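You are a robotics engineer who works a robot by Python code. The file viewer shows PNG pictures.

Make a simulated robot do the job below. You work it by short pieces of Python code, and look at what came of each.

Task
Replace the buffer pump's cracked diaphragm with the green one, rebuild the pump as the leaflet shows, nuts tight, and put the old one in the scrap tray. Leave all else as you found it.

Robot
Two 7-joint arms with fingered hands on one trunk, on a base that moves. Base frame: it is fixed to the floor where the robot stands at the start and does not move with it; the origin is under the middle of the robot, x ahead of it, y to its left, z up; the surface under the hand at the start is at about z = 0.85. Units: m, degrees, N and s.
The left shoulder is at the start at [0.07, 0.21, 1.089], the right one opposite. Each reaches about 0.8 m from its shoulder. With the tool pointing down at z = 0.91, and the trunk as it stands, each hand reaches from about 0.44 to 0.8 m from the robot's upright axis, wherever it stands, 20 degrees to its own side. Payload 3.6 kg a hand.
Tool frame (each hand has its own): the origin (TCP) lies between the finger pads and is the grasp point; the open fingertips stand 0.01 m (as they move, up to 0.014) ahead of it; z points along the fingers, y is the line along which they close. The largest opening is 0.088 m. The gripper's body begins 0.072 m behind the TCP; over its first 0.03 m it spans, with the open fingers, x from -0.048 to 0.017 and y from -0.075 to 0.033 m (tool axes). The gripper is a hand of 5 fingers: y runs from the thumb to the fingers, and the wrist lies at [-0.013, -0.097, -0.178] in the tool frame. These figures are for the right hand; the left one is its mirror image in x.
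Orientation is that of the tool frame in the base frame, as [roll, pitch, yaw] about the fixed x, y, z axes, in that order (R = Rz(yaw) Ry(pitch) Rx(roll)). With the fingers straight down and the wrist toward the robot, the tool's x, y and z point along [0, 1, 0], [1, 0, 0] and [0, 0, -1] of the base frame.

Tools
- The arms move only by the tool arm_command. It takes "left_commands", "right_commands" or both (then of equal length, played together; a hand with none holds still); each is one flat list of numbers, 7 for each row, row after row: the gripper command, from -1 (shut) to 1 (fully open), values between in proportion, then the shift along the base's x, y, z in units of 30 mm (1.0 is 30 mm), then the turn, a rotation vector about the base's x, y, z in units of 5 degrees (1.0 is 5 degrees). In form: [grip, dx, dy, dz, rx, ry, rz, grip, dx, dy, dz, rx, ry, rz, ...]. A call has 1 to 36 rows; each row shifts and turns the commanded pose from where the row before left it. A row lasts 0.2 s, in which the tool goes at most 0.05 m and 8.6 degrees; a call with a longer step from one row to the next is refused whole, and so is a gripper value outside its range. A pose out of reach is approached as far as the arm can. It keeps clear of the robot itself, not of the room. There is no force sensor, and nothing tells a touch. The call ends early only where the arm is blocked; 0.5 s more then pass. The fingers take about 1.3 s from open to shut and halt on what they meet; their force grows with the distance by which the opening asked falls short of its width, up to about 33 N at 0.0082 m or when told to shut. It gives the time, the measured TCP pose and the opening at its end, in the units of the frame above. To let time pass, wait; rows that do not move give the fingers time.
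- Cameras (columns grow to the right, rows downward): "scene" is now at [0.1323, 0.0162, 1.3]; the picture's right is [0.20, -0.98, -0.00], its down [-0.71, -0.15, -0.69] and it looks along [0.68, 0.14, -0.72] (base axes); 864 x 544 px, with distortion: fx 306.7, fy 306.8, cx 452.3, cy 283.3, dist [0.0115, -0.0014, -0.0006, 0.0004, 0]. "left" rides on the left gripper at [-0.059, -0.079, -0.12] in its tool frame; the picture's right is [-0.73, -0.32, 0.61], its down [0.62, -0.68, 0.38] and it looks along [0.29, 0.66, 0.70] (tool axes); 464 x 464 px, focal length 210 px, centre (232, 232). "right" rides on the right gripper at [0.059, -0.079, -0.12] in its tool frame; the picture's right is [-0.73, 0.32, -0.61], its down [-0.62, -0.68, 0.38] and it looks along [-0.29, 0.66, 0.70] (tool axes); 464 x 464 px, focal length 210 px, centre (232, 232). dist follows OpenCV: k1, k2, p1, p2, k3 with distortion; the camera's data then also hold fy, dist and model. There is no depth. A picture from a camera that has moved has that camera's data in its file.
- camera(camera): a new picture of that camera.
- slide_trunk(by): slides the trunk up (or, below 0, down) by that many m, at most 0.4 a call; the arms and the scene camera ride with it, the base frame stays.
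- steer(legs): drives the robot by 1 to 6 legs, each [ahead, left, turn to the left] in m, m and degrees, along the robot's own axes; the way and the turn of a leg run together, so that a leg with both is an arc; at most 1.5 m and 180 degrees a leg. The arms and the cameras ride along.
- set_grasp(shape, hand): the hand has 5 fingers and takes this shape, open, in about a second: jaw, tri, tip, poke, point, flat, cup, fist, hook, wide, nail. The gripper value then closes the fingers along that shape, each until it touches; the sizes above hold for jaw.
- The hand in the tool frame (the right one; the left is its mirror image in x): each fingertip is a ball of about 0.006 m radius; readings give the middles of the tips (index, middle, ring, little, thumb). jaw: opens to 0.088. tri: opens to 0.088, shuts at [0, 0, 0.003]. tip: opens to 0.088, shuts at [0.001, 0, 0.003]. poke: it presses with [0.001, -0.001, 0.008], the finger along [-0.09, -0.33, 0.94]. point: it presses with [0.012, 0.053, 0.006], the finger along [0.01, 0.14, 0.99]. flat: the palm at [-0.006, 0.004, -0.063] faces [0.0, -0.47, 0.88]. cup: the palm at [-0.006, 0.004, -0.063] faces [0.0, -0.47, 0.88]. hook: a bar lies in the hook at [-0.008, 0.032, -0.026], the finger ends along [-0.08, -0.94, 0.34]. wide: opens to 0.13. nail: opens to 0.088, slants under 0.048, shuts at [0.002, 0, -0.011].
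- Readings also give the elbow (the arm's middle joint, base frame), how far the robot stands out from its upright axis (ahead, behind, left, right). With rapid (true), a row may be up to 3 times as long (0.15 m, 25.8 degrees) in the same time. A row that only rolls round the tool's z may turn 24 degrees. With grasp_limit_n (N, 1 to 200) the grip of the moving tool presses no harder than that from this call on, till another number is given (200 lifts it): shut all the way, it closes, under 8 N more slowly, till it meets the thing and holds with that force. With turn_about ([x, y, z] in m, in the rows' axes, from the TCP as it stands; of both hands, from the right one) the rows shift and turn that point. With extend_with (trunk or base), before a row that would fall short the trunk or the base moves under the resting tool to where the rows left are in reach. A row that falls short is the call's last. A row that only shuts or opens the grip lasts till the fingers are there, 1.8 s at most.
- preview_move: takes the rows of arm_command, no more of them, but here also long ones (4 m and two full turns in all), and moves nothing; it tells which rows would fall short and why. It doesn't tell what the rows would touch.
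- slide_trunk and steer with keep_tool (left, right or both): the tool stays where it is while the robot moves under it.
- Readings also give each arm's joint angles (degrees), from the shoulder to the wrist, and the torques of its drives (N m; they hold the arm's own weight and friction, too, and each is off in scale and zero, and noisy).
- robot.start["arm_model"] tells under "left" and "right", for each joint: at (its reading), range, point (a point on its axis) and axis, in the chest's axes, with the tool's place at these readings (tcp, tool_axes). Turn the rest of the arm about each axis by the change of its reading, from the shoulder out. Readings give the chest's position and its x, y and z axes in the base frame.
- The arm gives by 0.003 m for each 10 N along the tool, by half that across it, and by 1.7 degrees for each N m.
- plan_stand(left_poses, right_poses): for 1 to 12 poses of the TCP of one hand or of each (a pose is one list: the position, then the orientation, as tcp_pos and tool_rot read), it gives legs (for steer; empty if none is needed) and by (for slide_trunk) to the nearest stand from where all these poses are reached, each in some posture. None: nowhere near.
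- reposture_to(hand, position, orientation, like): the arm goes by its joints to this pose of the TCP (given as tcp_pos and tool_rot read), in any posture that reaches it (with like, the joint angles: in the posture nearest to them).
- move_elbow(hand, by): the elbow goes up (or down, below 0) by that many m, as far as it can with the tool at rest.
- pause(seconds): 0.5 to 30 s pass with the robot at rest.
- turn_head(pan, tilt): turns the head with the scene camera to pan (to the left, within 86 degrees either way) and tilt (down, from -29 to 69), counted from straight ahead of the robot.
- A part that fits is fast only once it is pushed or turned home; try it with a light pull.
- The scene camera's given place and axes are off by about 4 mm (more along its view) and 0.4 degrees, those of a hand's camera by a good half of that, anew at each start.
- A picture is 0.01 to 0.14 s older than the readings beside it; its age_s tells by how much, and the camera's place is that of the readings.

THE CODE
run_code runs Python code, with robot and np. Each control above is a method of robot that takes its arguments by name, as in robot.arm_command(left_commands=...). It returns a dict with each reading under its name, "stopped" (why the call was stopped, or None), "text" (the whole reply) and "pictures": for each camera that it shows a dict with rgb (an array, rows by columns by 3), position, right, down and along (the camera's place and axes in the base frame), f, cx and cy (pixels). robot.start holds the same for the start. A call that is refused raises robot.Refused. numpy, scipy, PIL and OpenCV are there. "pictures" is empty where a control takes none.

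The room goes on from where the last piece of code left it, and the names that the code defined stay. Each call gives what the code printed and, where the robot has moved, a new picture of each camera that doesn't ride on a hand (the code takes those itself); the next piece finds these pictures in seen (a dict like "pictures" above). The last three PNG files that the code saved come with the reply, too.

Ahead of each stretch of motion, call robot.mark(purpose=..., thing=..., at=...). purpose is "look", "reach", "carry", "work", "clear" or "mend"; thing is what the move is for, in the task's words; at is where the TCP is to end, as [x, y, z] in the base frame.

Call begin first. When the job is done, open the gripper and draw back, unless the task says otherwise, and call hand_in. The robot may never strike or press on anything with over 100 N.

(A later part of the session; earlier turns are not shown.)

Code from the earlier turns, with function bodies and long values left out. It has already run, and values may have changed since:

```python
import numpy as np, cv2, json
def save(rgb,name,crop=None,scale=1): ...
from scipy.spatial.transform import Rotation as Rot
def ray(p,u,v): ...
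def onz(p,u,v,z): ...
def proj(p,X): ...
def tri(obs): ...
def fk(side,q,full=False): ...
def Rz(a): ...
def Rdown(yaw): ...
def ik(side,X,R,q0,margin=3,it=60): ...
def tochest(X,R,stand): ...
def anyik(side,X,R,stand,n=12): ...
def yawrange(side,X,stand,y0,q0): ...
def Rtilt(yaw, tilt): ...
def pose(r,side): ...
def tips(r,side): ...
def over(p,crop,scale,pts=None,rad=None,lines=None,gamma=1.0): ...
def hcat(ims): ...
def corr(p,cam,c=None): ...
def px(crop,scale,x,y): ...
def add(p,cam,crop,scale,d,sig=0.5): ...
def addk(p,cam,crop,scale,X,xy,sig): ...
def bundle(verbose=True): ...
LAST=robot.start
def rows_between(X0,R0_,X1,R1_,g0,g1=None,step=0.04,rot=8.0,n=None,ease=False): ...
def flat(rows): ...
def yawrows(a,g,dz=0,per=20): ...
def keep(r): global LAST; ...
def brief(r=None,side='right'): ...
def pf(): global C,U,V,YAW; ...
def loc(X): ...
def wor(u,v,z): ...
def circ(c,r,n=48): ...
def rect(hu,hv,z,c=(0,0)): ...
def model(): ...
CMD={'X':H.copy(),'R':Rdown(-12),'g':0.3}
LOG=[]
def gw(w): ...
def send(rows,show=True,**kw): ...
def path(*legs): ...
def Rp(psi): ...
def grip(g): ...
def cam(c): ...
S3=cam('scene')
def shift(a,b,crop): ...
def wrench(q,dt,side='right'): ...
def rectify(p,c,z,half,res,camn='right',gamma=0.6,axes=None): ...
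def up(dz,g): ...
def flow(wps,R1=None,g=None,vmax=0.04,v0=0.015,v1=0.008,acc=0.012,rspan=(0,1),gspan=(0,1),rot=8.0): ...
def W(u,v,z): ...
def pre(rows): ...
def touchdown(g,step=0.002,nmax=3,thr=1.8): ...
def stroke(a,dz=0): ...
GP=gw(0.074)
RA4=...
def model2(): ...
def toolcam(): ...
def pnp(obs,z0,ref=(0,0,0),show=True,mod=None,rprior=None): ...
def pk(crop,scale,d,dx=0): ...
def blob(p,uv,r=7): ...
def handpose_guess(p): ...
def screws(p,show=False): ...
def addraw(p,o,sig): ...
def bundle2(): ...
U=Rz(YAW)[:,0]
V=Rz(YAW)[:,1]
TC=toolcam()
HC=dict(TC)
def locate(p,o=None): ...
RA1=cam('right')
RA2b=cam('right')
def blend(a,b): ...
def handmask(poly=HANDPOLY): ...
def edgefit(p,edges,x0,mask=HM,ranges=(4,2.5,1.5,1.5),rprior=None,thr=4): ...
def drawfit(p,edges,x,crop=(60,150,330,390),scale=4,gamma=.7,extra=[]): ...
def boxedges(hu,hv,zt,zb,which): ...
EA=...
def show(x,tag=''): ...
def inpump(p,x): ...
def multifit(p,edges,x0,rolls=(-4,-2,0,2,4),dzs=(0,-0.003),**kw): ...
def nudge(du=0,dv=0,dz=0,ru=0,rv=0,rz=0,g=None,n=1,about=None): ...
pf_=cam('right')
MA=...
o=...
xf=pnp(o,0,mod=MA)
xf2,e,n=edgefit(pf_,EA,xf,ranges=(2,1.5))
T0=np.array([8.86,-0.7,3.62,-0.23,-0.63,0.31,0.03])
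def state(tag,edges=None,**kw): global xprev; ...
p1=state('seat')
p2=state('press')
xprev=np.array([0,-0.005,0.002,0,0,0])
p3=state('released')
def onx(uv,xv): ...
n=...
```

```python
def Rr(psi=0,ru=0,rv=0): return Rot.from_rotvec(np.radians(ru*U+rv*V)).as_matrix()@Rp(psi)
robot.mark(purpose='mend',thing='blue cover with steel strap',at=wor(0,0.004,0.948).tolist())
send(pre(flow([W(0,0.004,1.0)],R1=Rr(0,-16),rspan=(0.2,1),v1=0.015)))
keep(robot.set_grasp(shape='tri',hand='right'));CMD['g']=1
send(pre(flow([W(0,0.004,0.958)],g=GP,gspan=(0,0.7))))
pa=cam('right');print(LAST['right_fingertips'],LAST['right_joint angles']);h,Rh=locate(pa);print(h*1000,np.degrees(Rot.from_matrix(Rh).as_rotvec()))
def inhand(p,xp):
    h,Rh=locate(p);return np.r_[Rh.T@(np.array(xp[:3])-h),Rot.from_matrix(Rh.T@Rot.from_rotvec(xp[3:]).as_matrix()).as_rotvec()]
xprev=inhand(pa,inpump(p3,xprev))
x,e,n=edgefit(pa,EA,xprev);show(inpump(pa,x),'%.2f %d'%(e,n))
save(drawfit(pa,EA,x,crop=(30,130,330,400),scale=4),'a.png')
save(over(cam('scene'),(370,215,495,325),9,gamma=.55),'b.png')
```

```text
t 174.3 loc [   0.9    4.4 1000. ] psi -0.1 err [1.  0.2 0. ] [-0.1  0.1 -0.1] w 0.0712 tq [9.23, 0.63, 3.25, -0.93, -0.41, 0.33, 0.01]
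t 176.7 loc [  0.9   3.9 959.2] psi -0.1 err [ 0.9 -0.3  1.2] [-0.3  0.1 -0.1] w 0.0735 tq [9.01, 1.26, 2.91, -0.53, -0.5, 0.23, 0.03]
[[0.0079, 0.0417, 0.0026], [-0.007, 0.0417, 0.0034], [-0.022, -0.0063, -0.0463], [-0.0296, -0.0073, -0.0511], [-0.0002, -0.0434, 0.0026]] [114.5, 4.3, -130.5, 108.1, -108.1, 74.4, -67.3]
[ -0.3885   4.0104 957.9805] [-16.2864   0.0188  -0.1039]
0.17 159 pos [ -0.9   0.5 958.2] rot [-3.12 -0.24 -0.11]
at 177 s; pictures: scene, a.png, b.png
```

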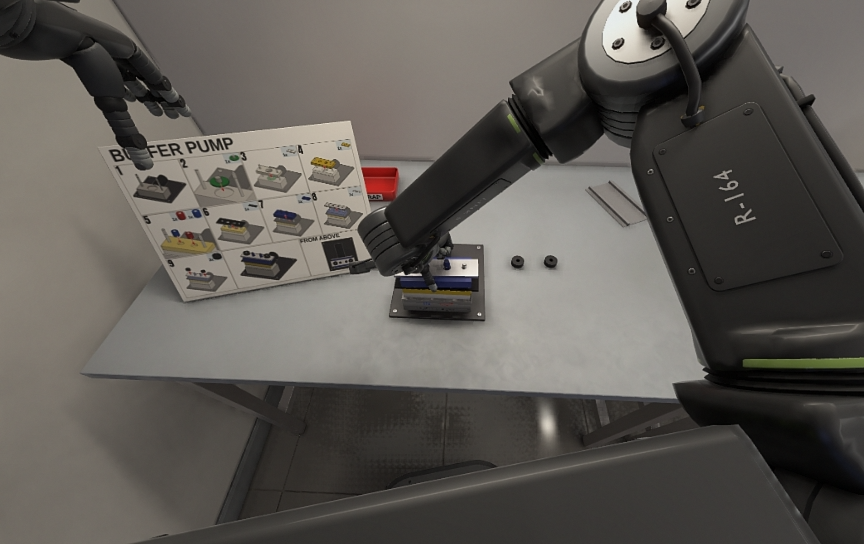

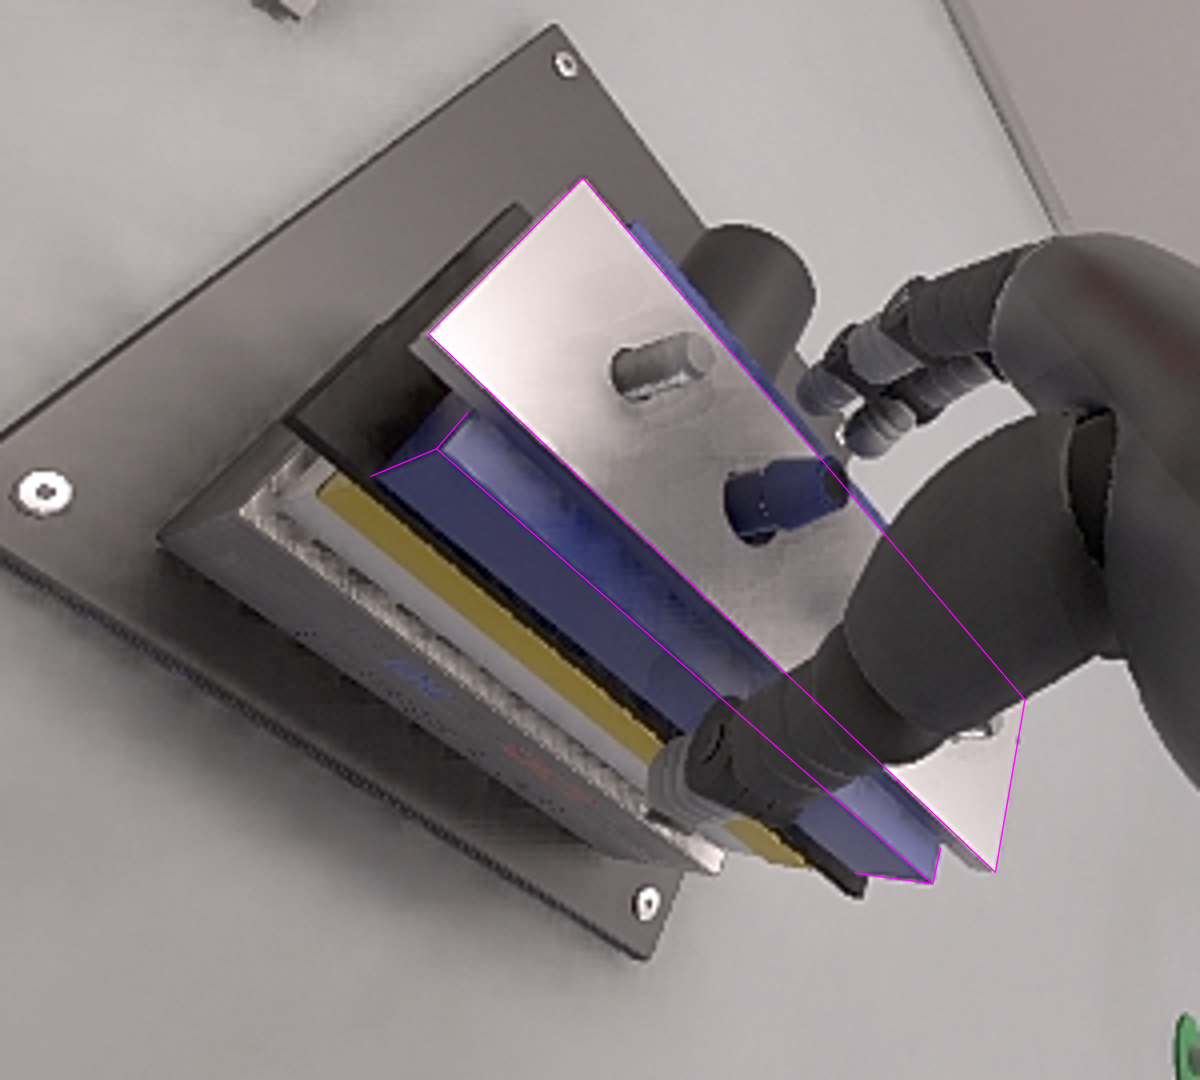

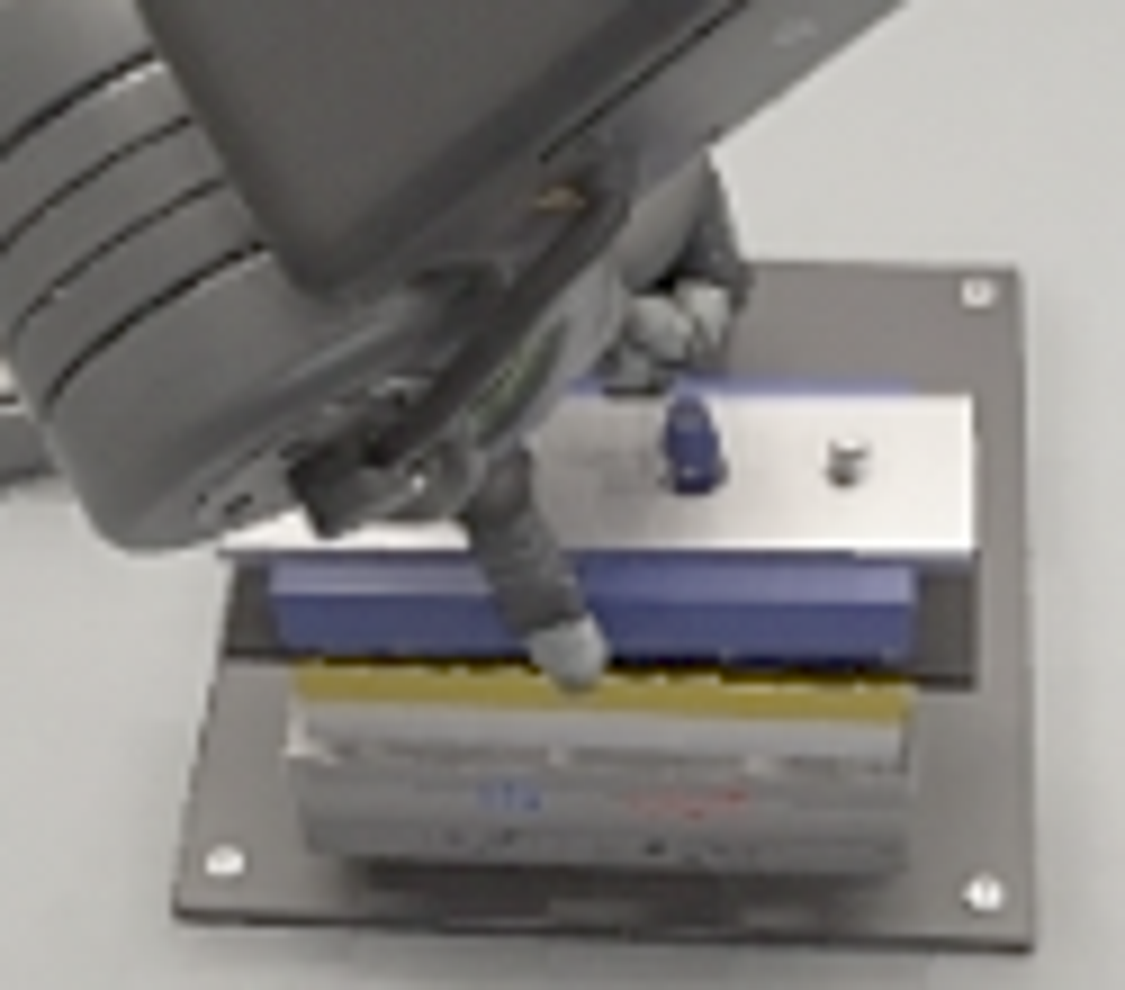

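```python
send(nudge(dz=-0.0105,dv=-0.001,n=2));T0=np.array(LOG[-1][5]);xprev=inhand(cam('right'),inpump(pa,x))
p1=state('open',rolls=(0,))
send(grip(-1),grasp_limit_n=14);p2=state('closed',rolls=(-2,0,2))
send(nudge(dz=0.004,ru=3.3,n=1)+nudge(dz=0.004));p3=state('lift',rolls=(-3,0,3))
save(hcat([drawfit(p,EA,xprev,crop=(60,140,330,380),scale=2.8) for p in (p2,p3)]),'a.png')
```

```text
t 177.5 loc [  3.    3.4 949. ] psi -0.1 err [ 3.  -0.2  1.5] [-0.2  0.  -0.1] w 0.0739 tq [8.52, 0.87, 2.37, -0.82, -0.14, 0.32, -0.05]
open 0.14 170 pos [-1.9 -5.8  9.4] rot [13.47  0.23  0.22]
   pump pos [ -1.6   1.  959.2] rot [-2.74  0.27  0.11]
   F [0. 0. 0. 0. 0. 0.] [[0.0079, 0.0417, 0.0026], [-0.0075, 0.0432, 0.0039], [-0.0209, -0.0058, -0.0474], [-0.0296, -0.0073, -0.0511], [0.0007, -0.0438, 0.0018]]
t 179.0 loc [  3.1   3.  948.5] psi -0.1 err [ 3.  -0.6  1. ] [-0.3  0.1 -0.1] w 0.0535 tq [8.79, 1.19, 3.18, -0.24, -0.21, 0.24, 0.06]
closed 0.22 169 pos [-2.3 -5.6 10.2] rot [13.56  0.43  0.22]
   pump pos [ -1.7   1.  959.4] rot [-2.72  0.44  0.05]
   F [ 1.   -0.96 -1.56 -0.06  0.11  0.03] [[0.0083, 0.0309, 0.0023], [-0.0072, 0.0296, 0.0029], [-0.0216, -0.0063, -0.0489], [-0.0297, -0.0075, -0.0528], [0.0001, -0.035, 0.0032]]
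t 180.0 loc [  2.1   1.6 954.6] psi 0.0 err [ 1.8 -1.8 -0.9] [-0.1  0.2 -0. ] w 0.0465 tq [9.99, 1.22, 3.91, -0.98, -0.37, 0.4, -0.03]
lift 0.13 170 pos [-1.7 -5.1  7.9] rot [11.08  0.79  0.26]
   pump pos [ -1.7   0.5 963.2] rot [-1.72  1.02  0.16]
   F [ 1.01 -1.07 -4.82 -0.02 -0.   -0.01] [[0.0079, 0.0279, 0.0035], [-0.0076, 0.0282, 0.0025], [-0.0209, -0.0057, -0.0539], [-0.0299, -0.0062, -0.058], [0.0005, -0.0324, 0.0034]]
at 180 s; pictures: scene, a.png
```

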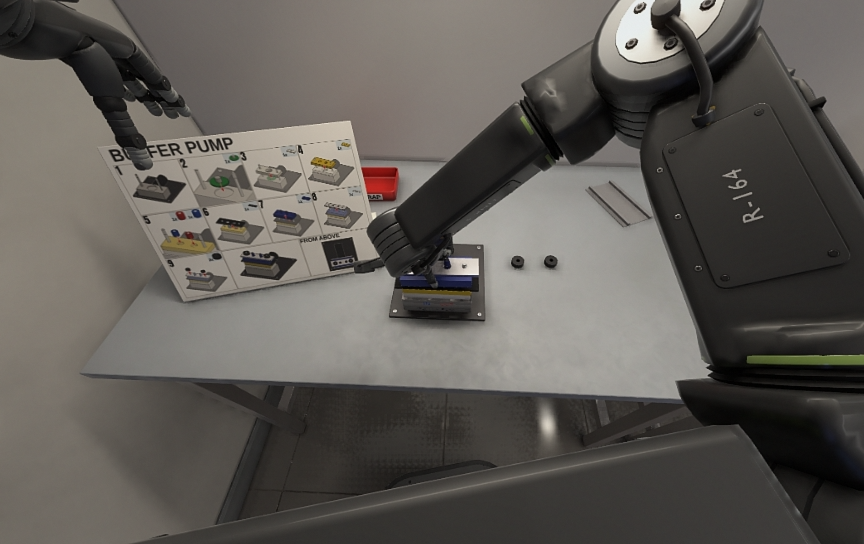

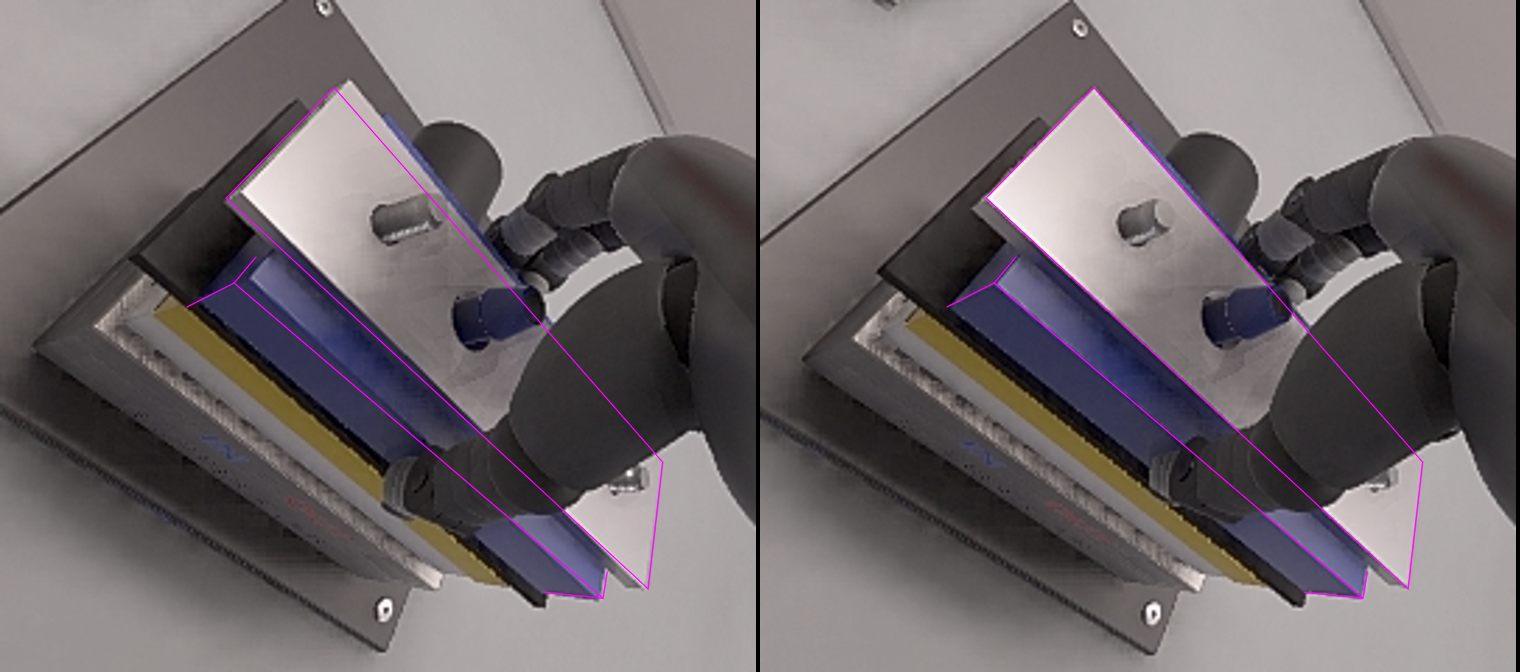

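```python
send(nudge(dz=0.004,ru=1.5)+nudge(dz=0.004));p4=state('lift2',rolls=(-3,0,3))
save(drawfit(p4,EA,xprev,crop=(60,140,330,380),scale=4),'a.png')
```

```text
t 180.7 loc [  1.7   2.8 961.3] psi 0.0 err [ 1.6 -0.6 -2.2] [-0.1 -0.2  0.1] w 0.0464 tq [10.25, 1.38, 3.64, -0.72, -0.36, 0.51, -0.04]
lift2 0.16 169 pos [-1.9 -4.3  7. ] rot [10.89  1.   -0.2 ]
   pump pos [ -1.5  -0.  969.7] rot [-0.39  0.75 -0.24]
   F [ 1.34 -0.33 -5.1  -0.04  0.04 -0.03] [[0.0079, 0.0272, 0.0027], [-0.007, 0.0279, 0.0029], [-0.0215, -0.0048, -0.0549], [-0.0302, -0.0048, -0.0594], [0.0012, -0.032, 0.0036]]
at 181 s; pictures: scene, a.png
```

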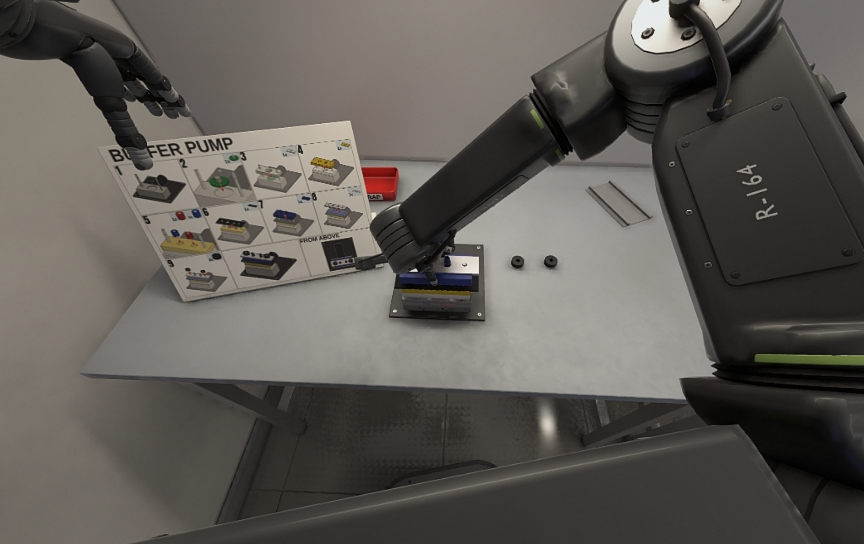

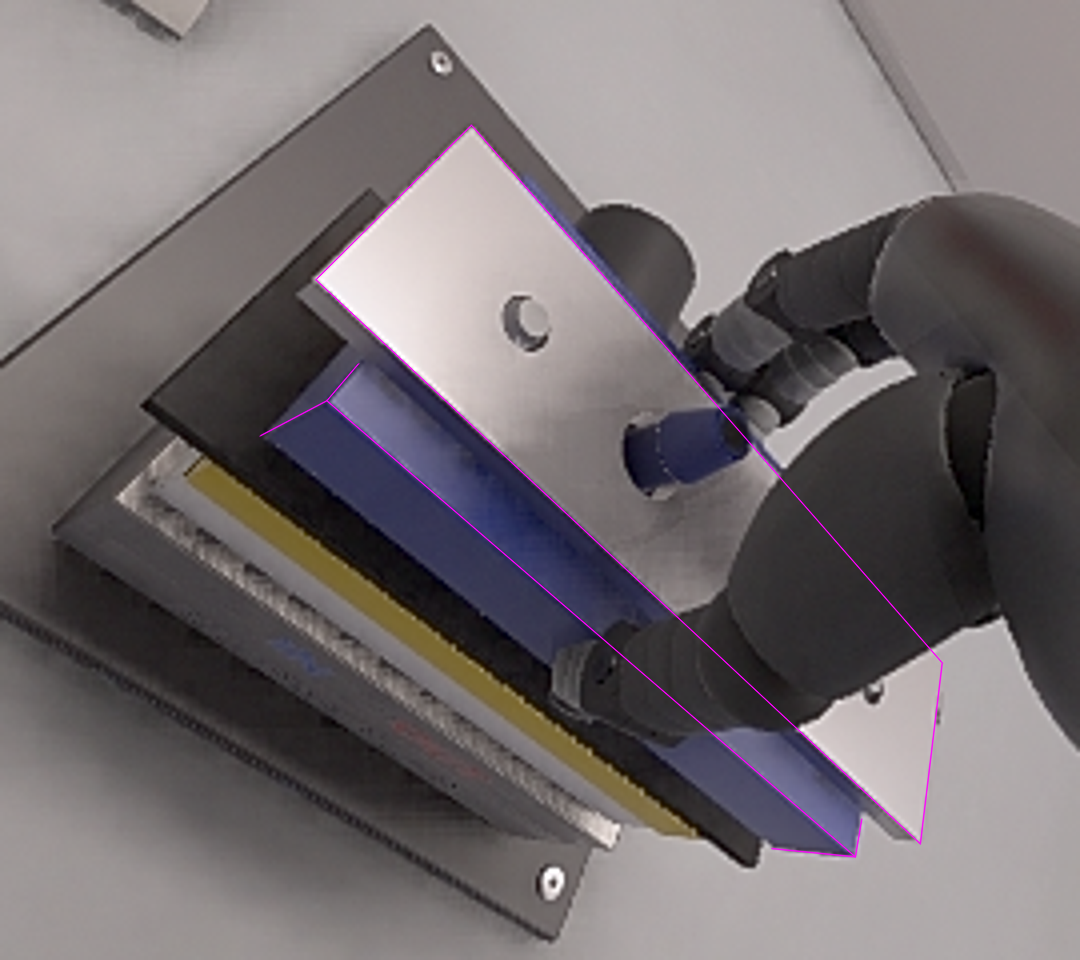

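```python
send(nudge(dz=0.006,du=0.0008,ru=0.4)+nudge(dz=0.006));p5=state('lift3',rolls=(-3,0,3))
save(drawfit(p5,EA,xprev,crop=(60,140,330,380),scale=4),'a.png')
```

```text
t 181.6 loc [  1.2   1.5 973.4] psi 0.0 err [ 0.1 -1.5 -2.1] [-0.  -0.1  0. ] w 0.0442 tq [10.0, 1.78, 3.87, -1.17, -0.52, 0.56, -0.04]
lift3 0.13 173 pos [-1.9 -3.6  4.8] rot [10.44  0.99 -0.3 ]
   pump pos [ -1.4  -0.2 979.2] rot [-0.35  0.84 -0.29]
   F [ 0.41 -0.35 -5.21 -0.02  0.03 -0.03] [[0.0079, 0.0272, 0.0027], [-0.007, 0.0279, 0.0029], [-0.0223, -0.0033, -0.0548], [-0.0302, -0.0048, -0.0594], [0.0012, -0.032, 0.0036]]
at 182 s; pictures: scene, a.png
```

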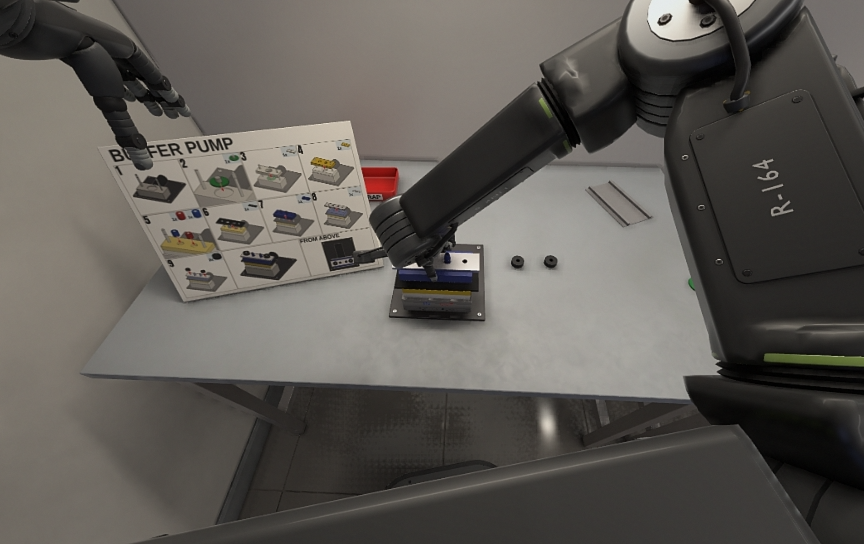

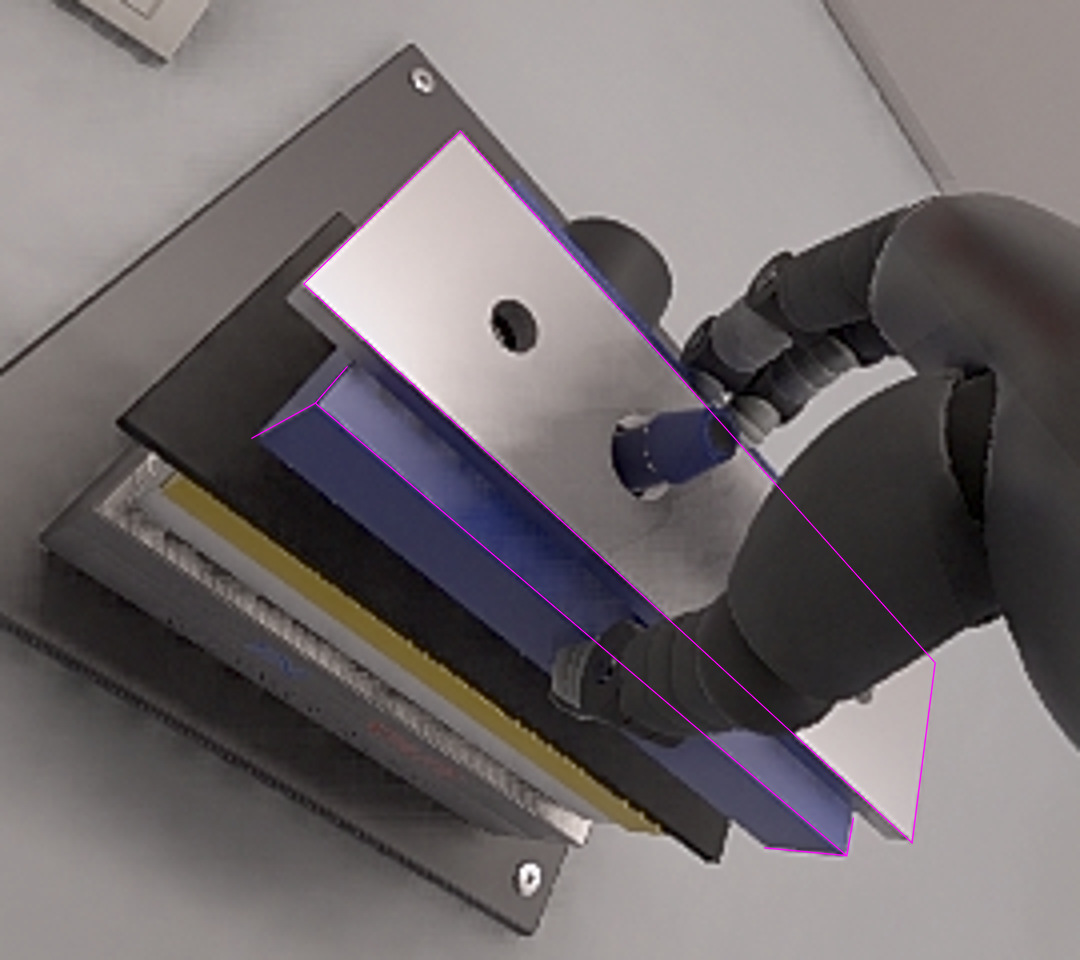

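```python
send(nudge(dz=0.006,n=6));p6=state('slow',rolls=(0,))
```

```text
t 183.2 loc [  2.7   3.  980. ] psi 0.0 err [ 1.8 -0.4 -1.5] [-0.  -0.1  0. ] w 0.0439 tq [10.04, 1.34, 4.16, -1.37, -0.6, 0.47, -0.04]
slow 0.14 174 pos [-2.1 -3.8  4.9] rot [10.64  1.17 -0.11]
   pump pos [ -1.    1.4 985.4] rot [-0.16  1.06 -0.16]
   F [ 0.19 -1.05 -5.35  0.01  0.02 -0.04] [[0.007, 0.0271, 0.0028], [-0.0066, 0.0266, 0.0032], [-0.0223, -0.0033, -0.0548], [-0.0302, -0.0048, -0.0594], [0.0012, -0.032, 0.0036]]
at 183 s; pictures: scene
```

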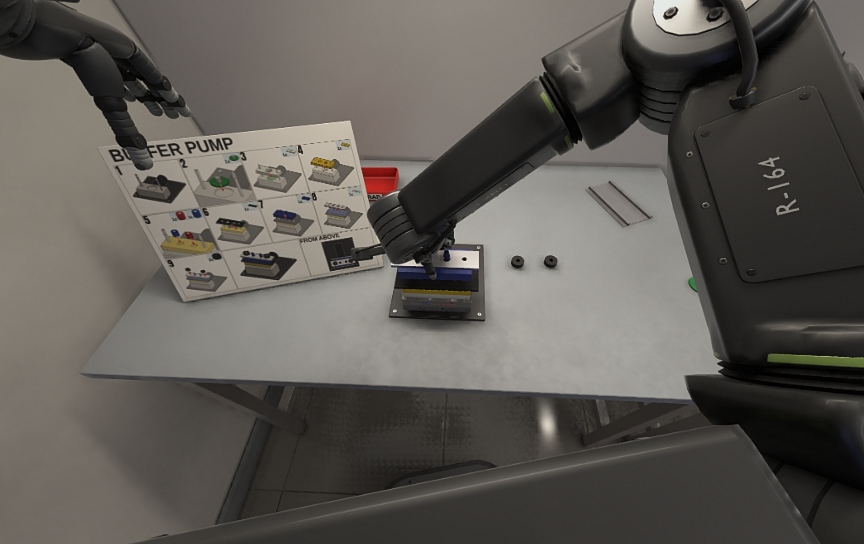

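```python
robot.mark(purpose='carry',thing='blue cover with steel strap',at=wor(0,0.003,1.002).tolist())
send(nudge(dz=0.009,n=7));p7=state('slow',rolls=(0,))
send(nudge(dz=0.011,n=8));p8=state('off',rolls=(-3,0,3))
REF={'A':(p8,xprev.copy(),inpump(p8,xprev))}
save(drawfit(p8,EA,xprev,crop=(40,140,330,400),scale=4),'a.png')
save(over(cam('scene'),(370,215,495,325),9,gamma=.55),'b.png')
```

```text
t 185.2 loc [  2.2   2.1 990.9] psi 0.0 err [ 1.2 -1.2  0.4] [-0.  -0.1  0. ] w 0.0445 tq [9.34, 0.56, 3.74, -1.34, -0.8, 0.4, 0.05]
slow 0.13 172 pos [-2.9 -4.   4.4] rot [10.43  1.22  0.09]
   pump pos [ -1.7  -0.3 995.4] rot [-0.37  1.12  0.04]
   F [-1.3  -1.57 -2.99  0.06  0.16  0.02] [[0.0081, 0.026, 0.003], [-0.0066, 0.0266, 0.0032], [-0.0223, -0.0033, -0.0548], [-0.0302, -0.0048, -0.0594], [0.0012, -0.032, 0.0036]]
t 187.2 loc [   2.2    3.8 1002.4] psi 0.0 err [1.5 0.5 0.9] [-0.  -0.1  0. ] w 0.0433 tq [9.97, 1.42, 3.56, -1.32, -0.59, 0.4, -0.01]
off 0.16 177 pos [-2.8 -3.4  4.2] rot [10.76  1.12 -1.4 ]
   pump pos [  -2.1    0.6 1005.3] rot [-0.05  0.89 -1.45]
   F [-0.49 -0.78 -3.74 -0.02  0.04 -0.03] [[0.0081, 0.026, 0.003], [-0.0066, 0.0266, 0.0032], [-0.0223, -0.0033, -0.0548], [-0.0302, -0.0048, -0.0594], [0.0037, -0.0323, 0.0028]]
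at 187 s; pictures: scene, a.png, b.png
```

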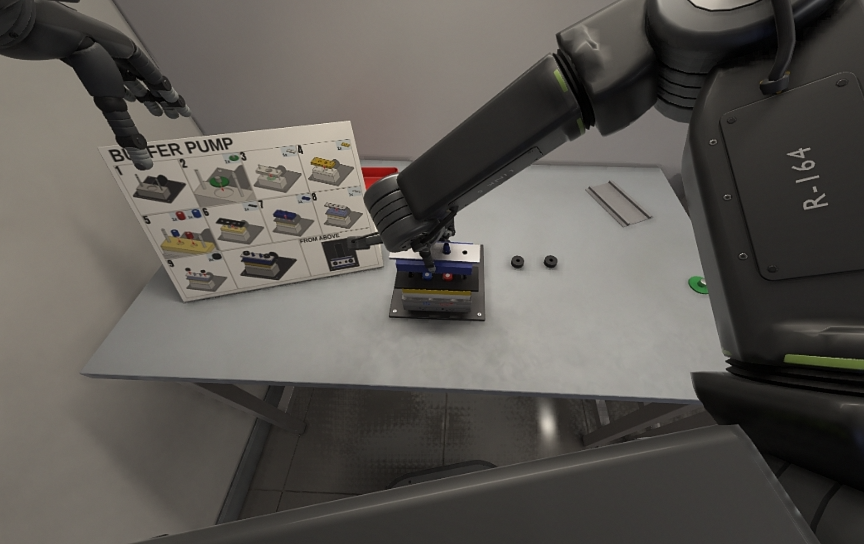

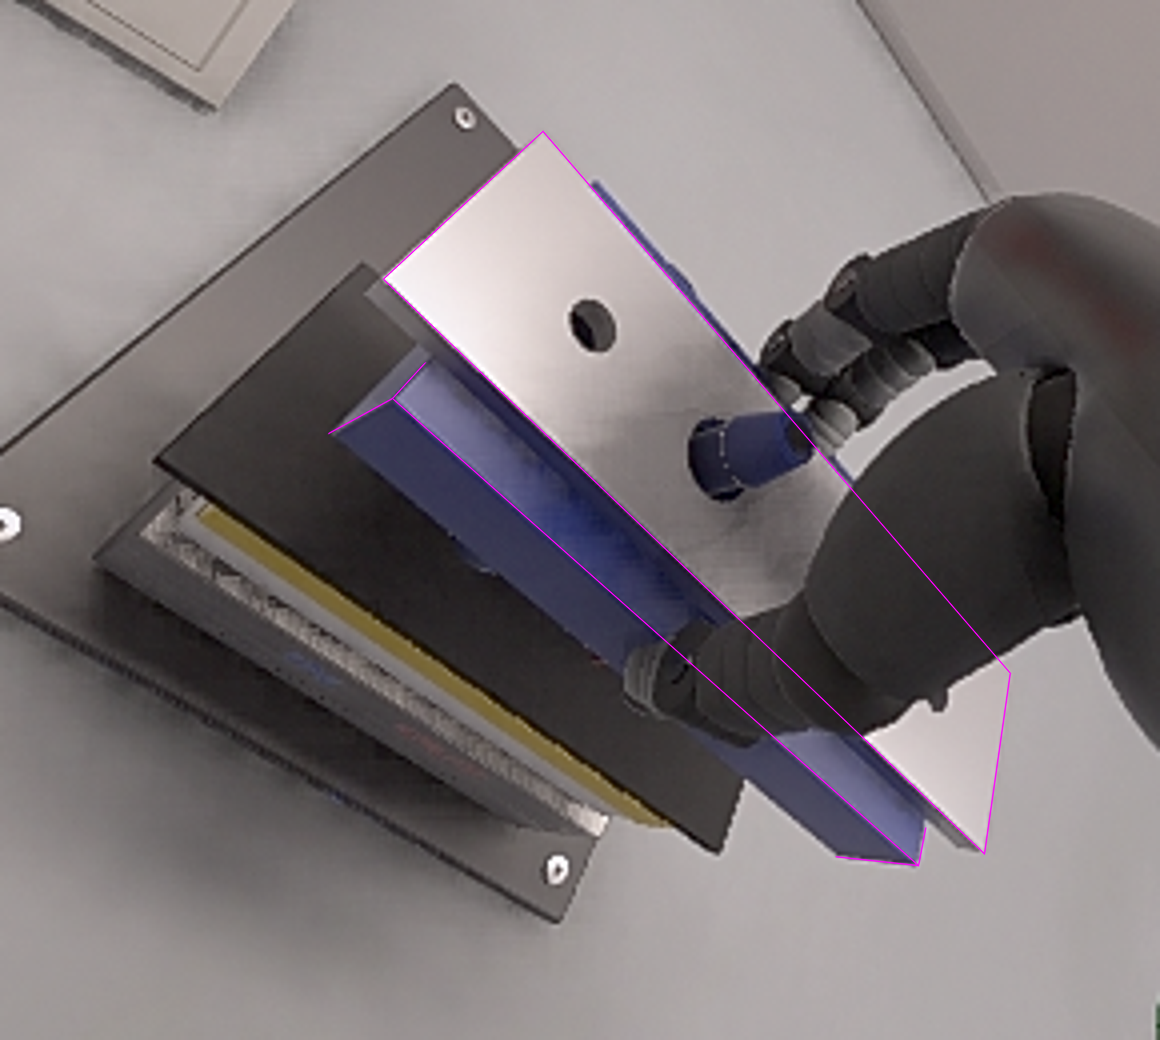

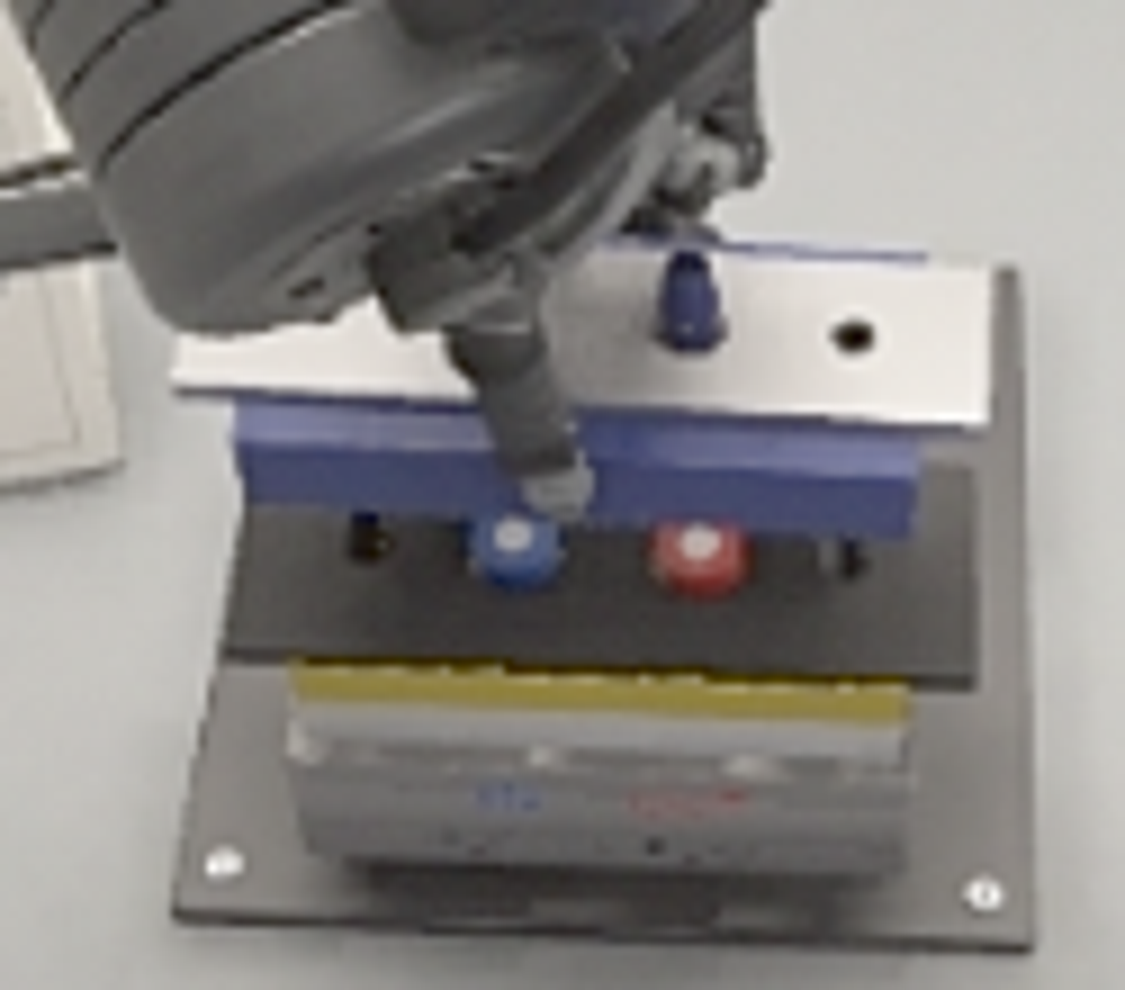

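```python
robot.mark(purpose='carry',thing='blue cover with steel strap',at=wor(0.0,-0.205,0.868).tolist())
x=CMD['X']
send(pre(flow([W(0.001,-0.01,1.007),W(0,-0.08,1.007),W(0,-0.17,0.99)],vmax=0.016,v0=0.003,v1=0.004,acc=0.003)))
def state2(tag,edges=None,**kw):
    global xprev
    edges=EA if edges is None else edges
    p=cam('right');x,e,n=multifit(p,edges,xprev,dzs=(0.003,0,-0.003),**kw);xprev=x;show(x,tag+' %.2f %d'%(e,n))
    Rg,tg=handpose_guess(p);w=np.r_[loc(CMD['X'])+Rg.T@x[:3],Rot.from_matrix(Rg.T@Rot.from_rotvec(x[3:]).as_matrix()).as_rotvec()];show(w,'   world')
    print('   ',LAST['right_fingertips']);p['x']=x.copy();p['w']=w;return p
p9=state2('carry',rolls=(-3,0,3))
save(drawfit(p9,EA,xprev,crop=(0,100,330,400),scale=3.6),'a.png')
```

```text
t 191.2 loc [   1.8 -171.3  989.9] psi 0.0 err [ 1.5 -1.7 -0.1] [-0.  -0.1  0. ] w 0.0432 tq [8.06, -2.97, 3.9, -0.58, -0.72, 0.33, -0.01]
carry 0.12 167 pos [-3.3 -1.4  5.7] rot [10.57  1.83 -0.59]
   world pos [  -3.3 -170.3  995.9] rot [-0.23  1.67 -0.72]
    [[0.0081, 0.026, 0.003], [-0.0071, 0.027, 0.0037], [-0.0223, -0.0033, -0.0548], [-0.0302, -0.0048, -0.0594], [0.001, -0.0318, 0.0032]]
at 191 s; pictures: scene, a.png
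```

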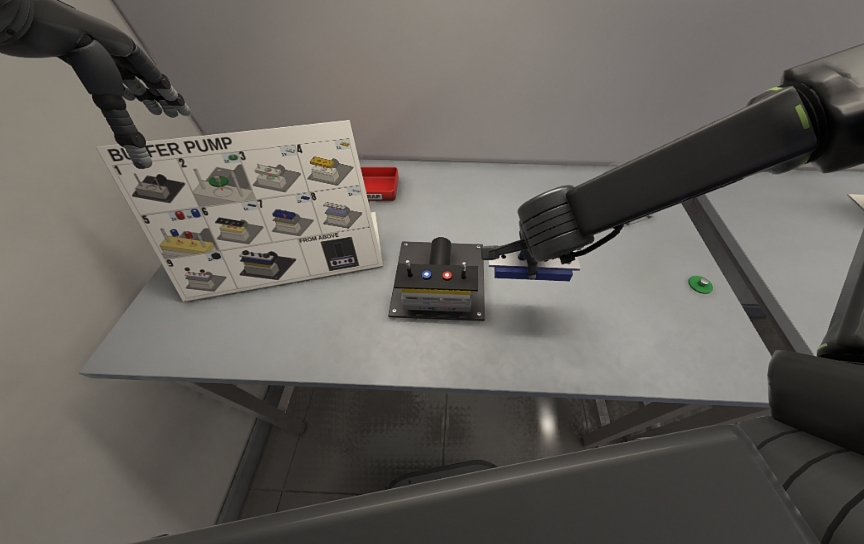

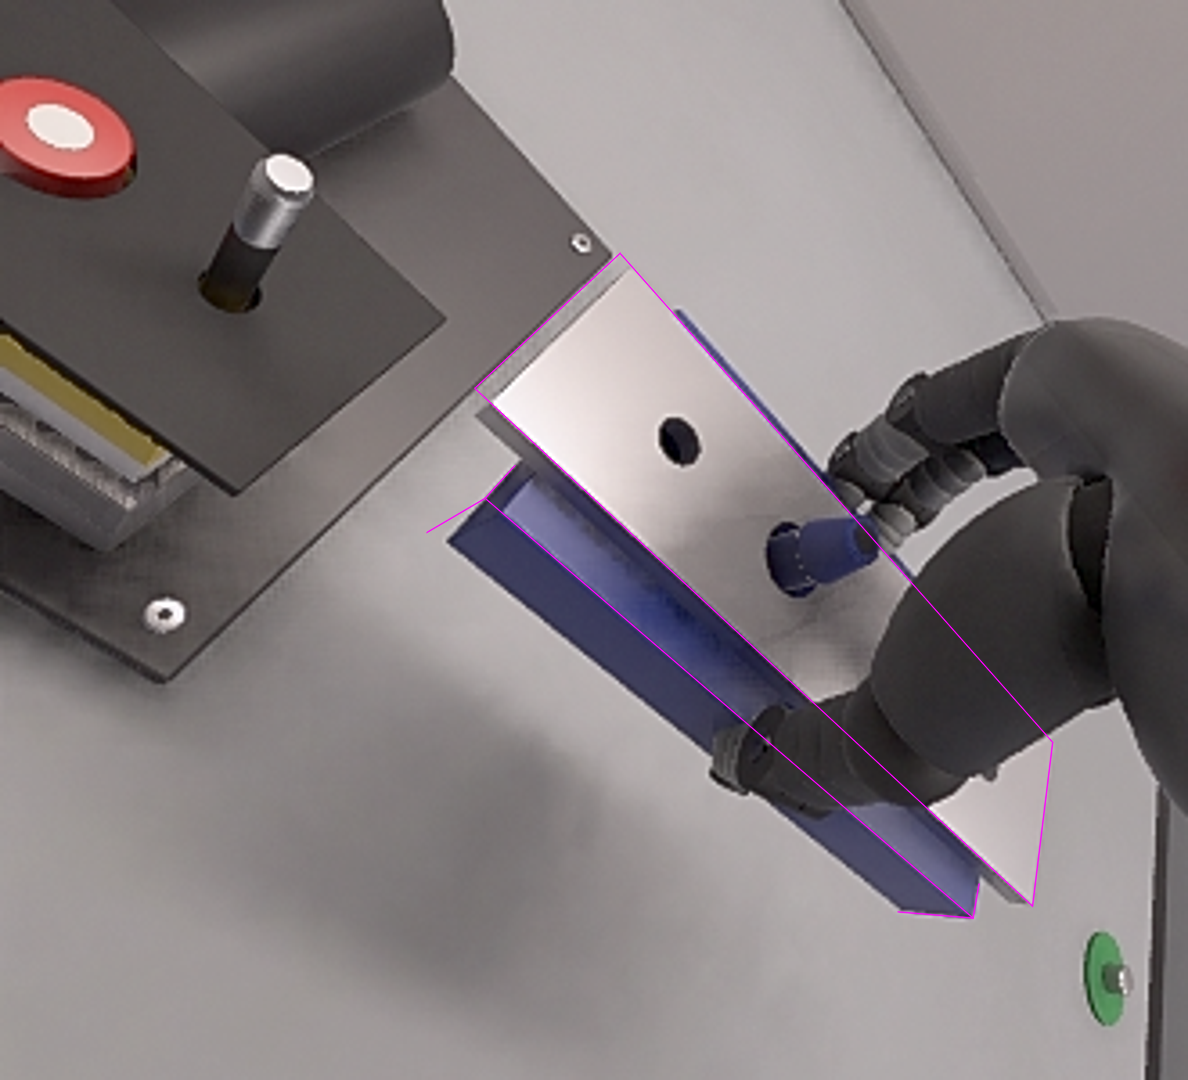

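```python
send(pre(flow([W(0,-0.2,0.95),W(0,-0.205,0.877)],vmax=0.016,v0=0.004,v1=0.003,acc=0.003)))
xprev=REF['A'][1].copy();p10=state2('low',rolls=(-3,0,3))
save(drawfit(p10,EA,xprev,crop=(60,140,330,380),scale=4),'a.png')
```

```text
t 194.1 loc [   0.5 -203.9  877.3] psi 0.0 err [0.8 1.  0.3] [-0.  -0.1  0. ] w 0.0449 tq [7.81, -1.72, 3.97, 0.63, -0.87, 0.38, 0.01]
low 0.20 160 pos [-2.8 -4.   3.9] rot [11.44  1.45  0.04]
   world pos [  -2.8 -208.2  881.6] rot [ 0.64  1.35 -0.06]
    [[0.0088, 0.0259, 0.0041], [-0.0071, 0.027, 0.0037], [-0.0223, -0.0033, -0.0548], [-0.0302, -0.0048, -0.0594], [0.001, -0.0318, 0.0032]]
at 194 s; pictures: scene, a.png
```

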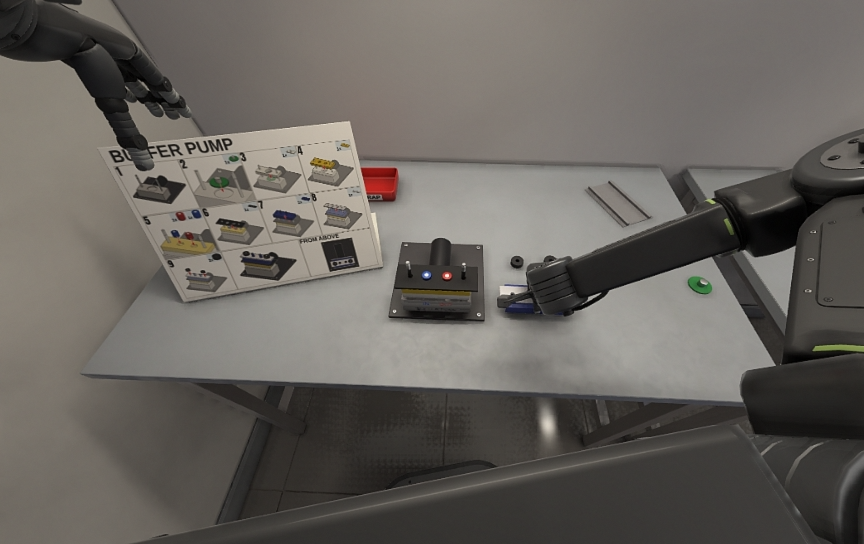

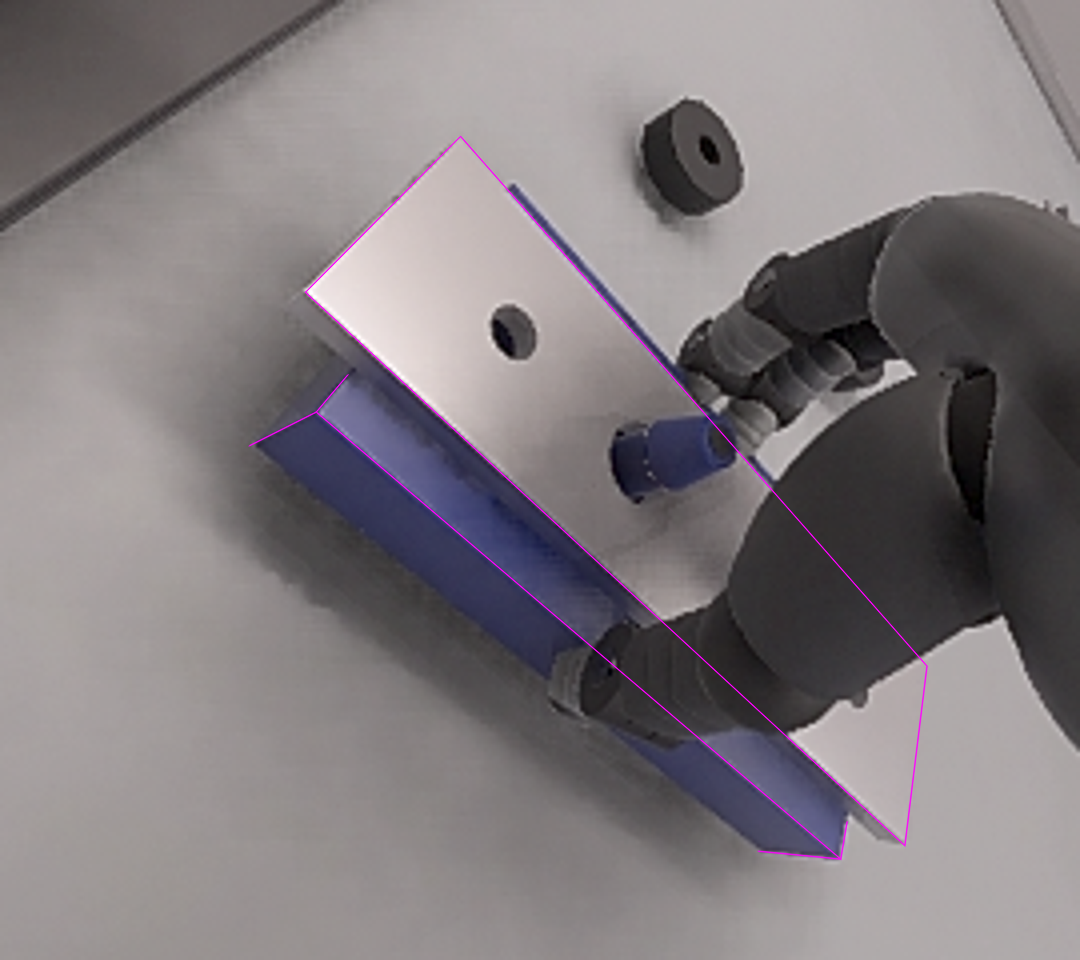

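```python
Tb=np.array(LOG[-1][5])
send(nudge(dz=-0.008,n=3)+nudge(dz=-0.004,n=2));print(wrench(LAST['right_joint angles'],np.array(LOG[-1][5])-Tb))
p11=state2('down',rolls=(0,))
```

```text
t 195.5 loc [   1.6 -204.5  866.1] psi -0.1 err [1.7 0.2 1.1] [-0.  -0.2 -0. ] w 0.045 tq [6.43, -0.53, 3.1, 1.38, -0.14, 0.14, -0.02]
[ 3.0033 -0.0051  1.3669 -0.0816 -0.1024  0.0107]
down 0.24 164 pos [-3.1 -4.   4.1] rot [11.55  1.22 -0.92]
   world pos [  -3.1 -208.1  869.8] rot [ 0.75  0.93 -1.07]
    [[0.0088, 0.0259, 0.0041], [-0.007, 0.0268, 0.0035], [-0.0223, -0.0033, -0.0548], [-0.0302, -0.0048, -0.0594], [0.001, -0.0318, 0.0032]]
at 195 s; pictures: scene
```

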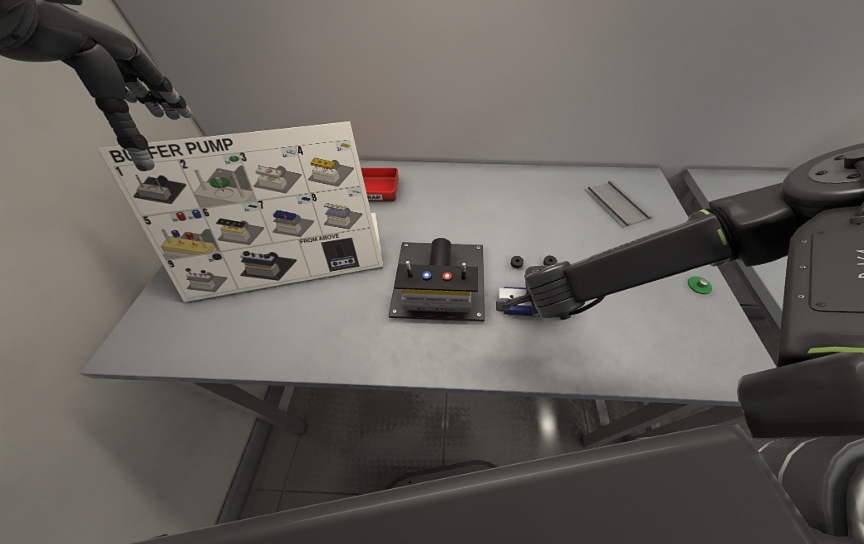

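```python
robot.mark(purpose='clear',thing='blue cover with steel strap',at=(CMD['X']+[0,0,0.05]).tolist())
send(grip(GP));xprev=p11['x'].copy();p12=state2('free',rolls=(0,));REF['Atable']=p12
robot.mark(purpose='reach',thing='yellow plate with valves and gasket',at=wor(0,0.002,0.925).tolist())
x=CMD['X']
send(pre(flow([x+[0,0,0.045],W(0,-0.16,0.985),W(0,-0.06,1.02),W(0,0.002,1.0),W(0,0.002,0.965)],R1=Rr(0,-8),v0=0.01,rspan=(0.3,0.8))))
PY0=cam('right');h,Rh=locate(PY0);print(h*1000,np.degrees(Rot.from_matrix(Rh).as_rotvec()))
def pumpcam(p):
    h,Rh=locate(p);q=dict(HC);q['position']=h+Rh@HC['position']
    for k in('right','down','along'): q[k]=Rh@HC[k]
    q['rgb']=p['rgb'];return q
def front(p,u=-0.0282,z0=0.885,z1=0.96,res=0.00015):
    q=pumpcam(p);A,B=np.meshgrid(np.arange(z1,z0,-res),np.arange(0.085,-0.085,-res),indexing='ij')
    uv=proj(q,np.stack([0*A+u,B,A],-1).reshape(-1,3)).reshape(*A.shape,2).astype(np.float32)
    im=cv2.remap((255*(p['rgb']/255.)**.7).astype(np.uint8),uv[...,0],uv[...,1],cv2.INTER_CUBIC)
    for z in np.arange(0.89,z1,0.005):
        y=int((z1-z)/res);cv2.line(im,(250,y),(280,y),(0,255,0),1);cv2.putText(im,'%d'%round(z*1000),(285,y+4),0,0.4,(0,255,0),1)
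    return im
save(np.vstack([front(RA1),front(PY0)]),'b.png')
save(over(PY0,(30,130,330,400),4.4,gamma=.65),'a.png')
```

```text
t 197.1 loc [   0.1 -205.8  864.3] psi 0.0 err [-0.  -0.8 -0.7] [-0.  -0.1  0. ] w 0.0739 tq [7.27, -0.92, 3.37, 1.08, -0.47, 0.24, -0.03]
free 0.25 165 pos [-2.9 -3.8  6.3] rot [11.51  1.07 -0.93]
   world pos [  -2.9 -207.5  871.8] rot [ 0.72  0.88 -0.99]
    [[0.0074, 0.0436, 0.0039], [-0.0069, 0.043, 0.0041], [-0.0214, -0.0055, -0.0468], [-0.0306, -0.0072, -0.0522], [-0.0005, -0.0436, 0.0019]]
t 200.6 loc [  0.6   0.9 965.6] psi -0.1 err [ 0.3 -1.2  0.6] [ 0.   0.1 -0.1] w 0.0739 tq [9.51, 0.89, 3.09, -0.7, -0.52, 0.24, -0.01]
[ -0.5764   1.7577 964.9966] [-8.0171  0.1139 -0.017 ]
at 201 s; pictures: scene, b.png, a.png
```

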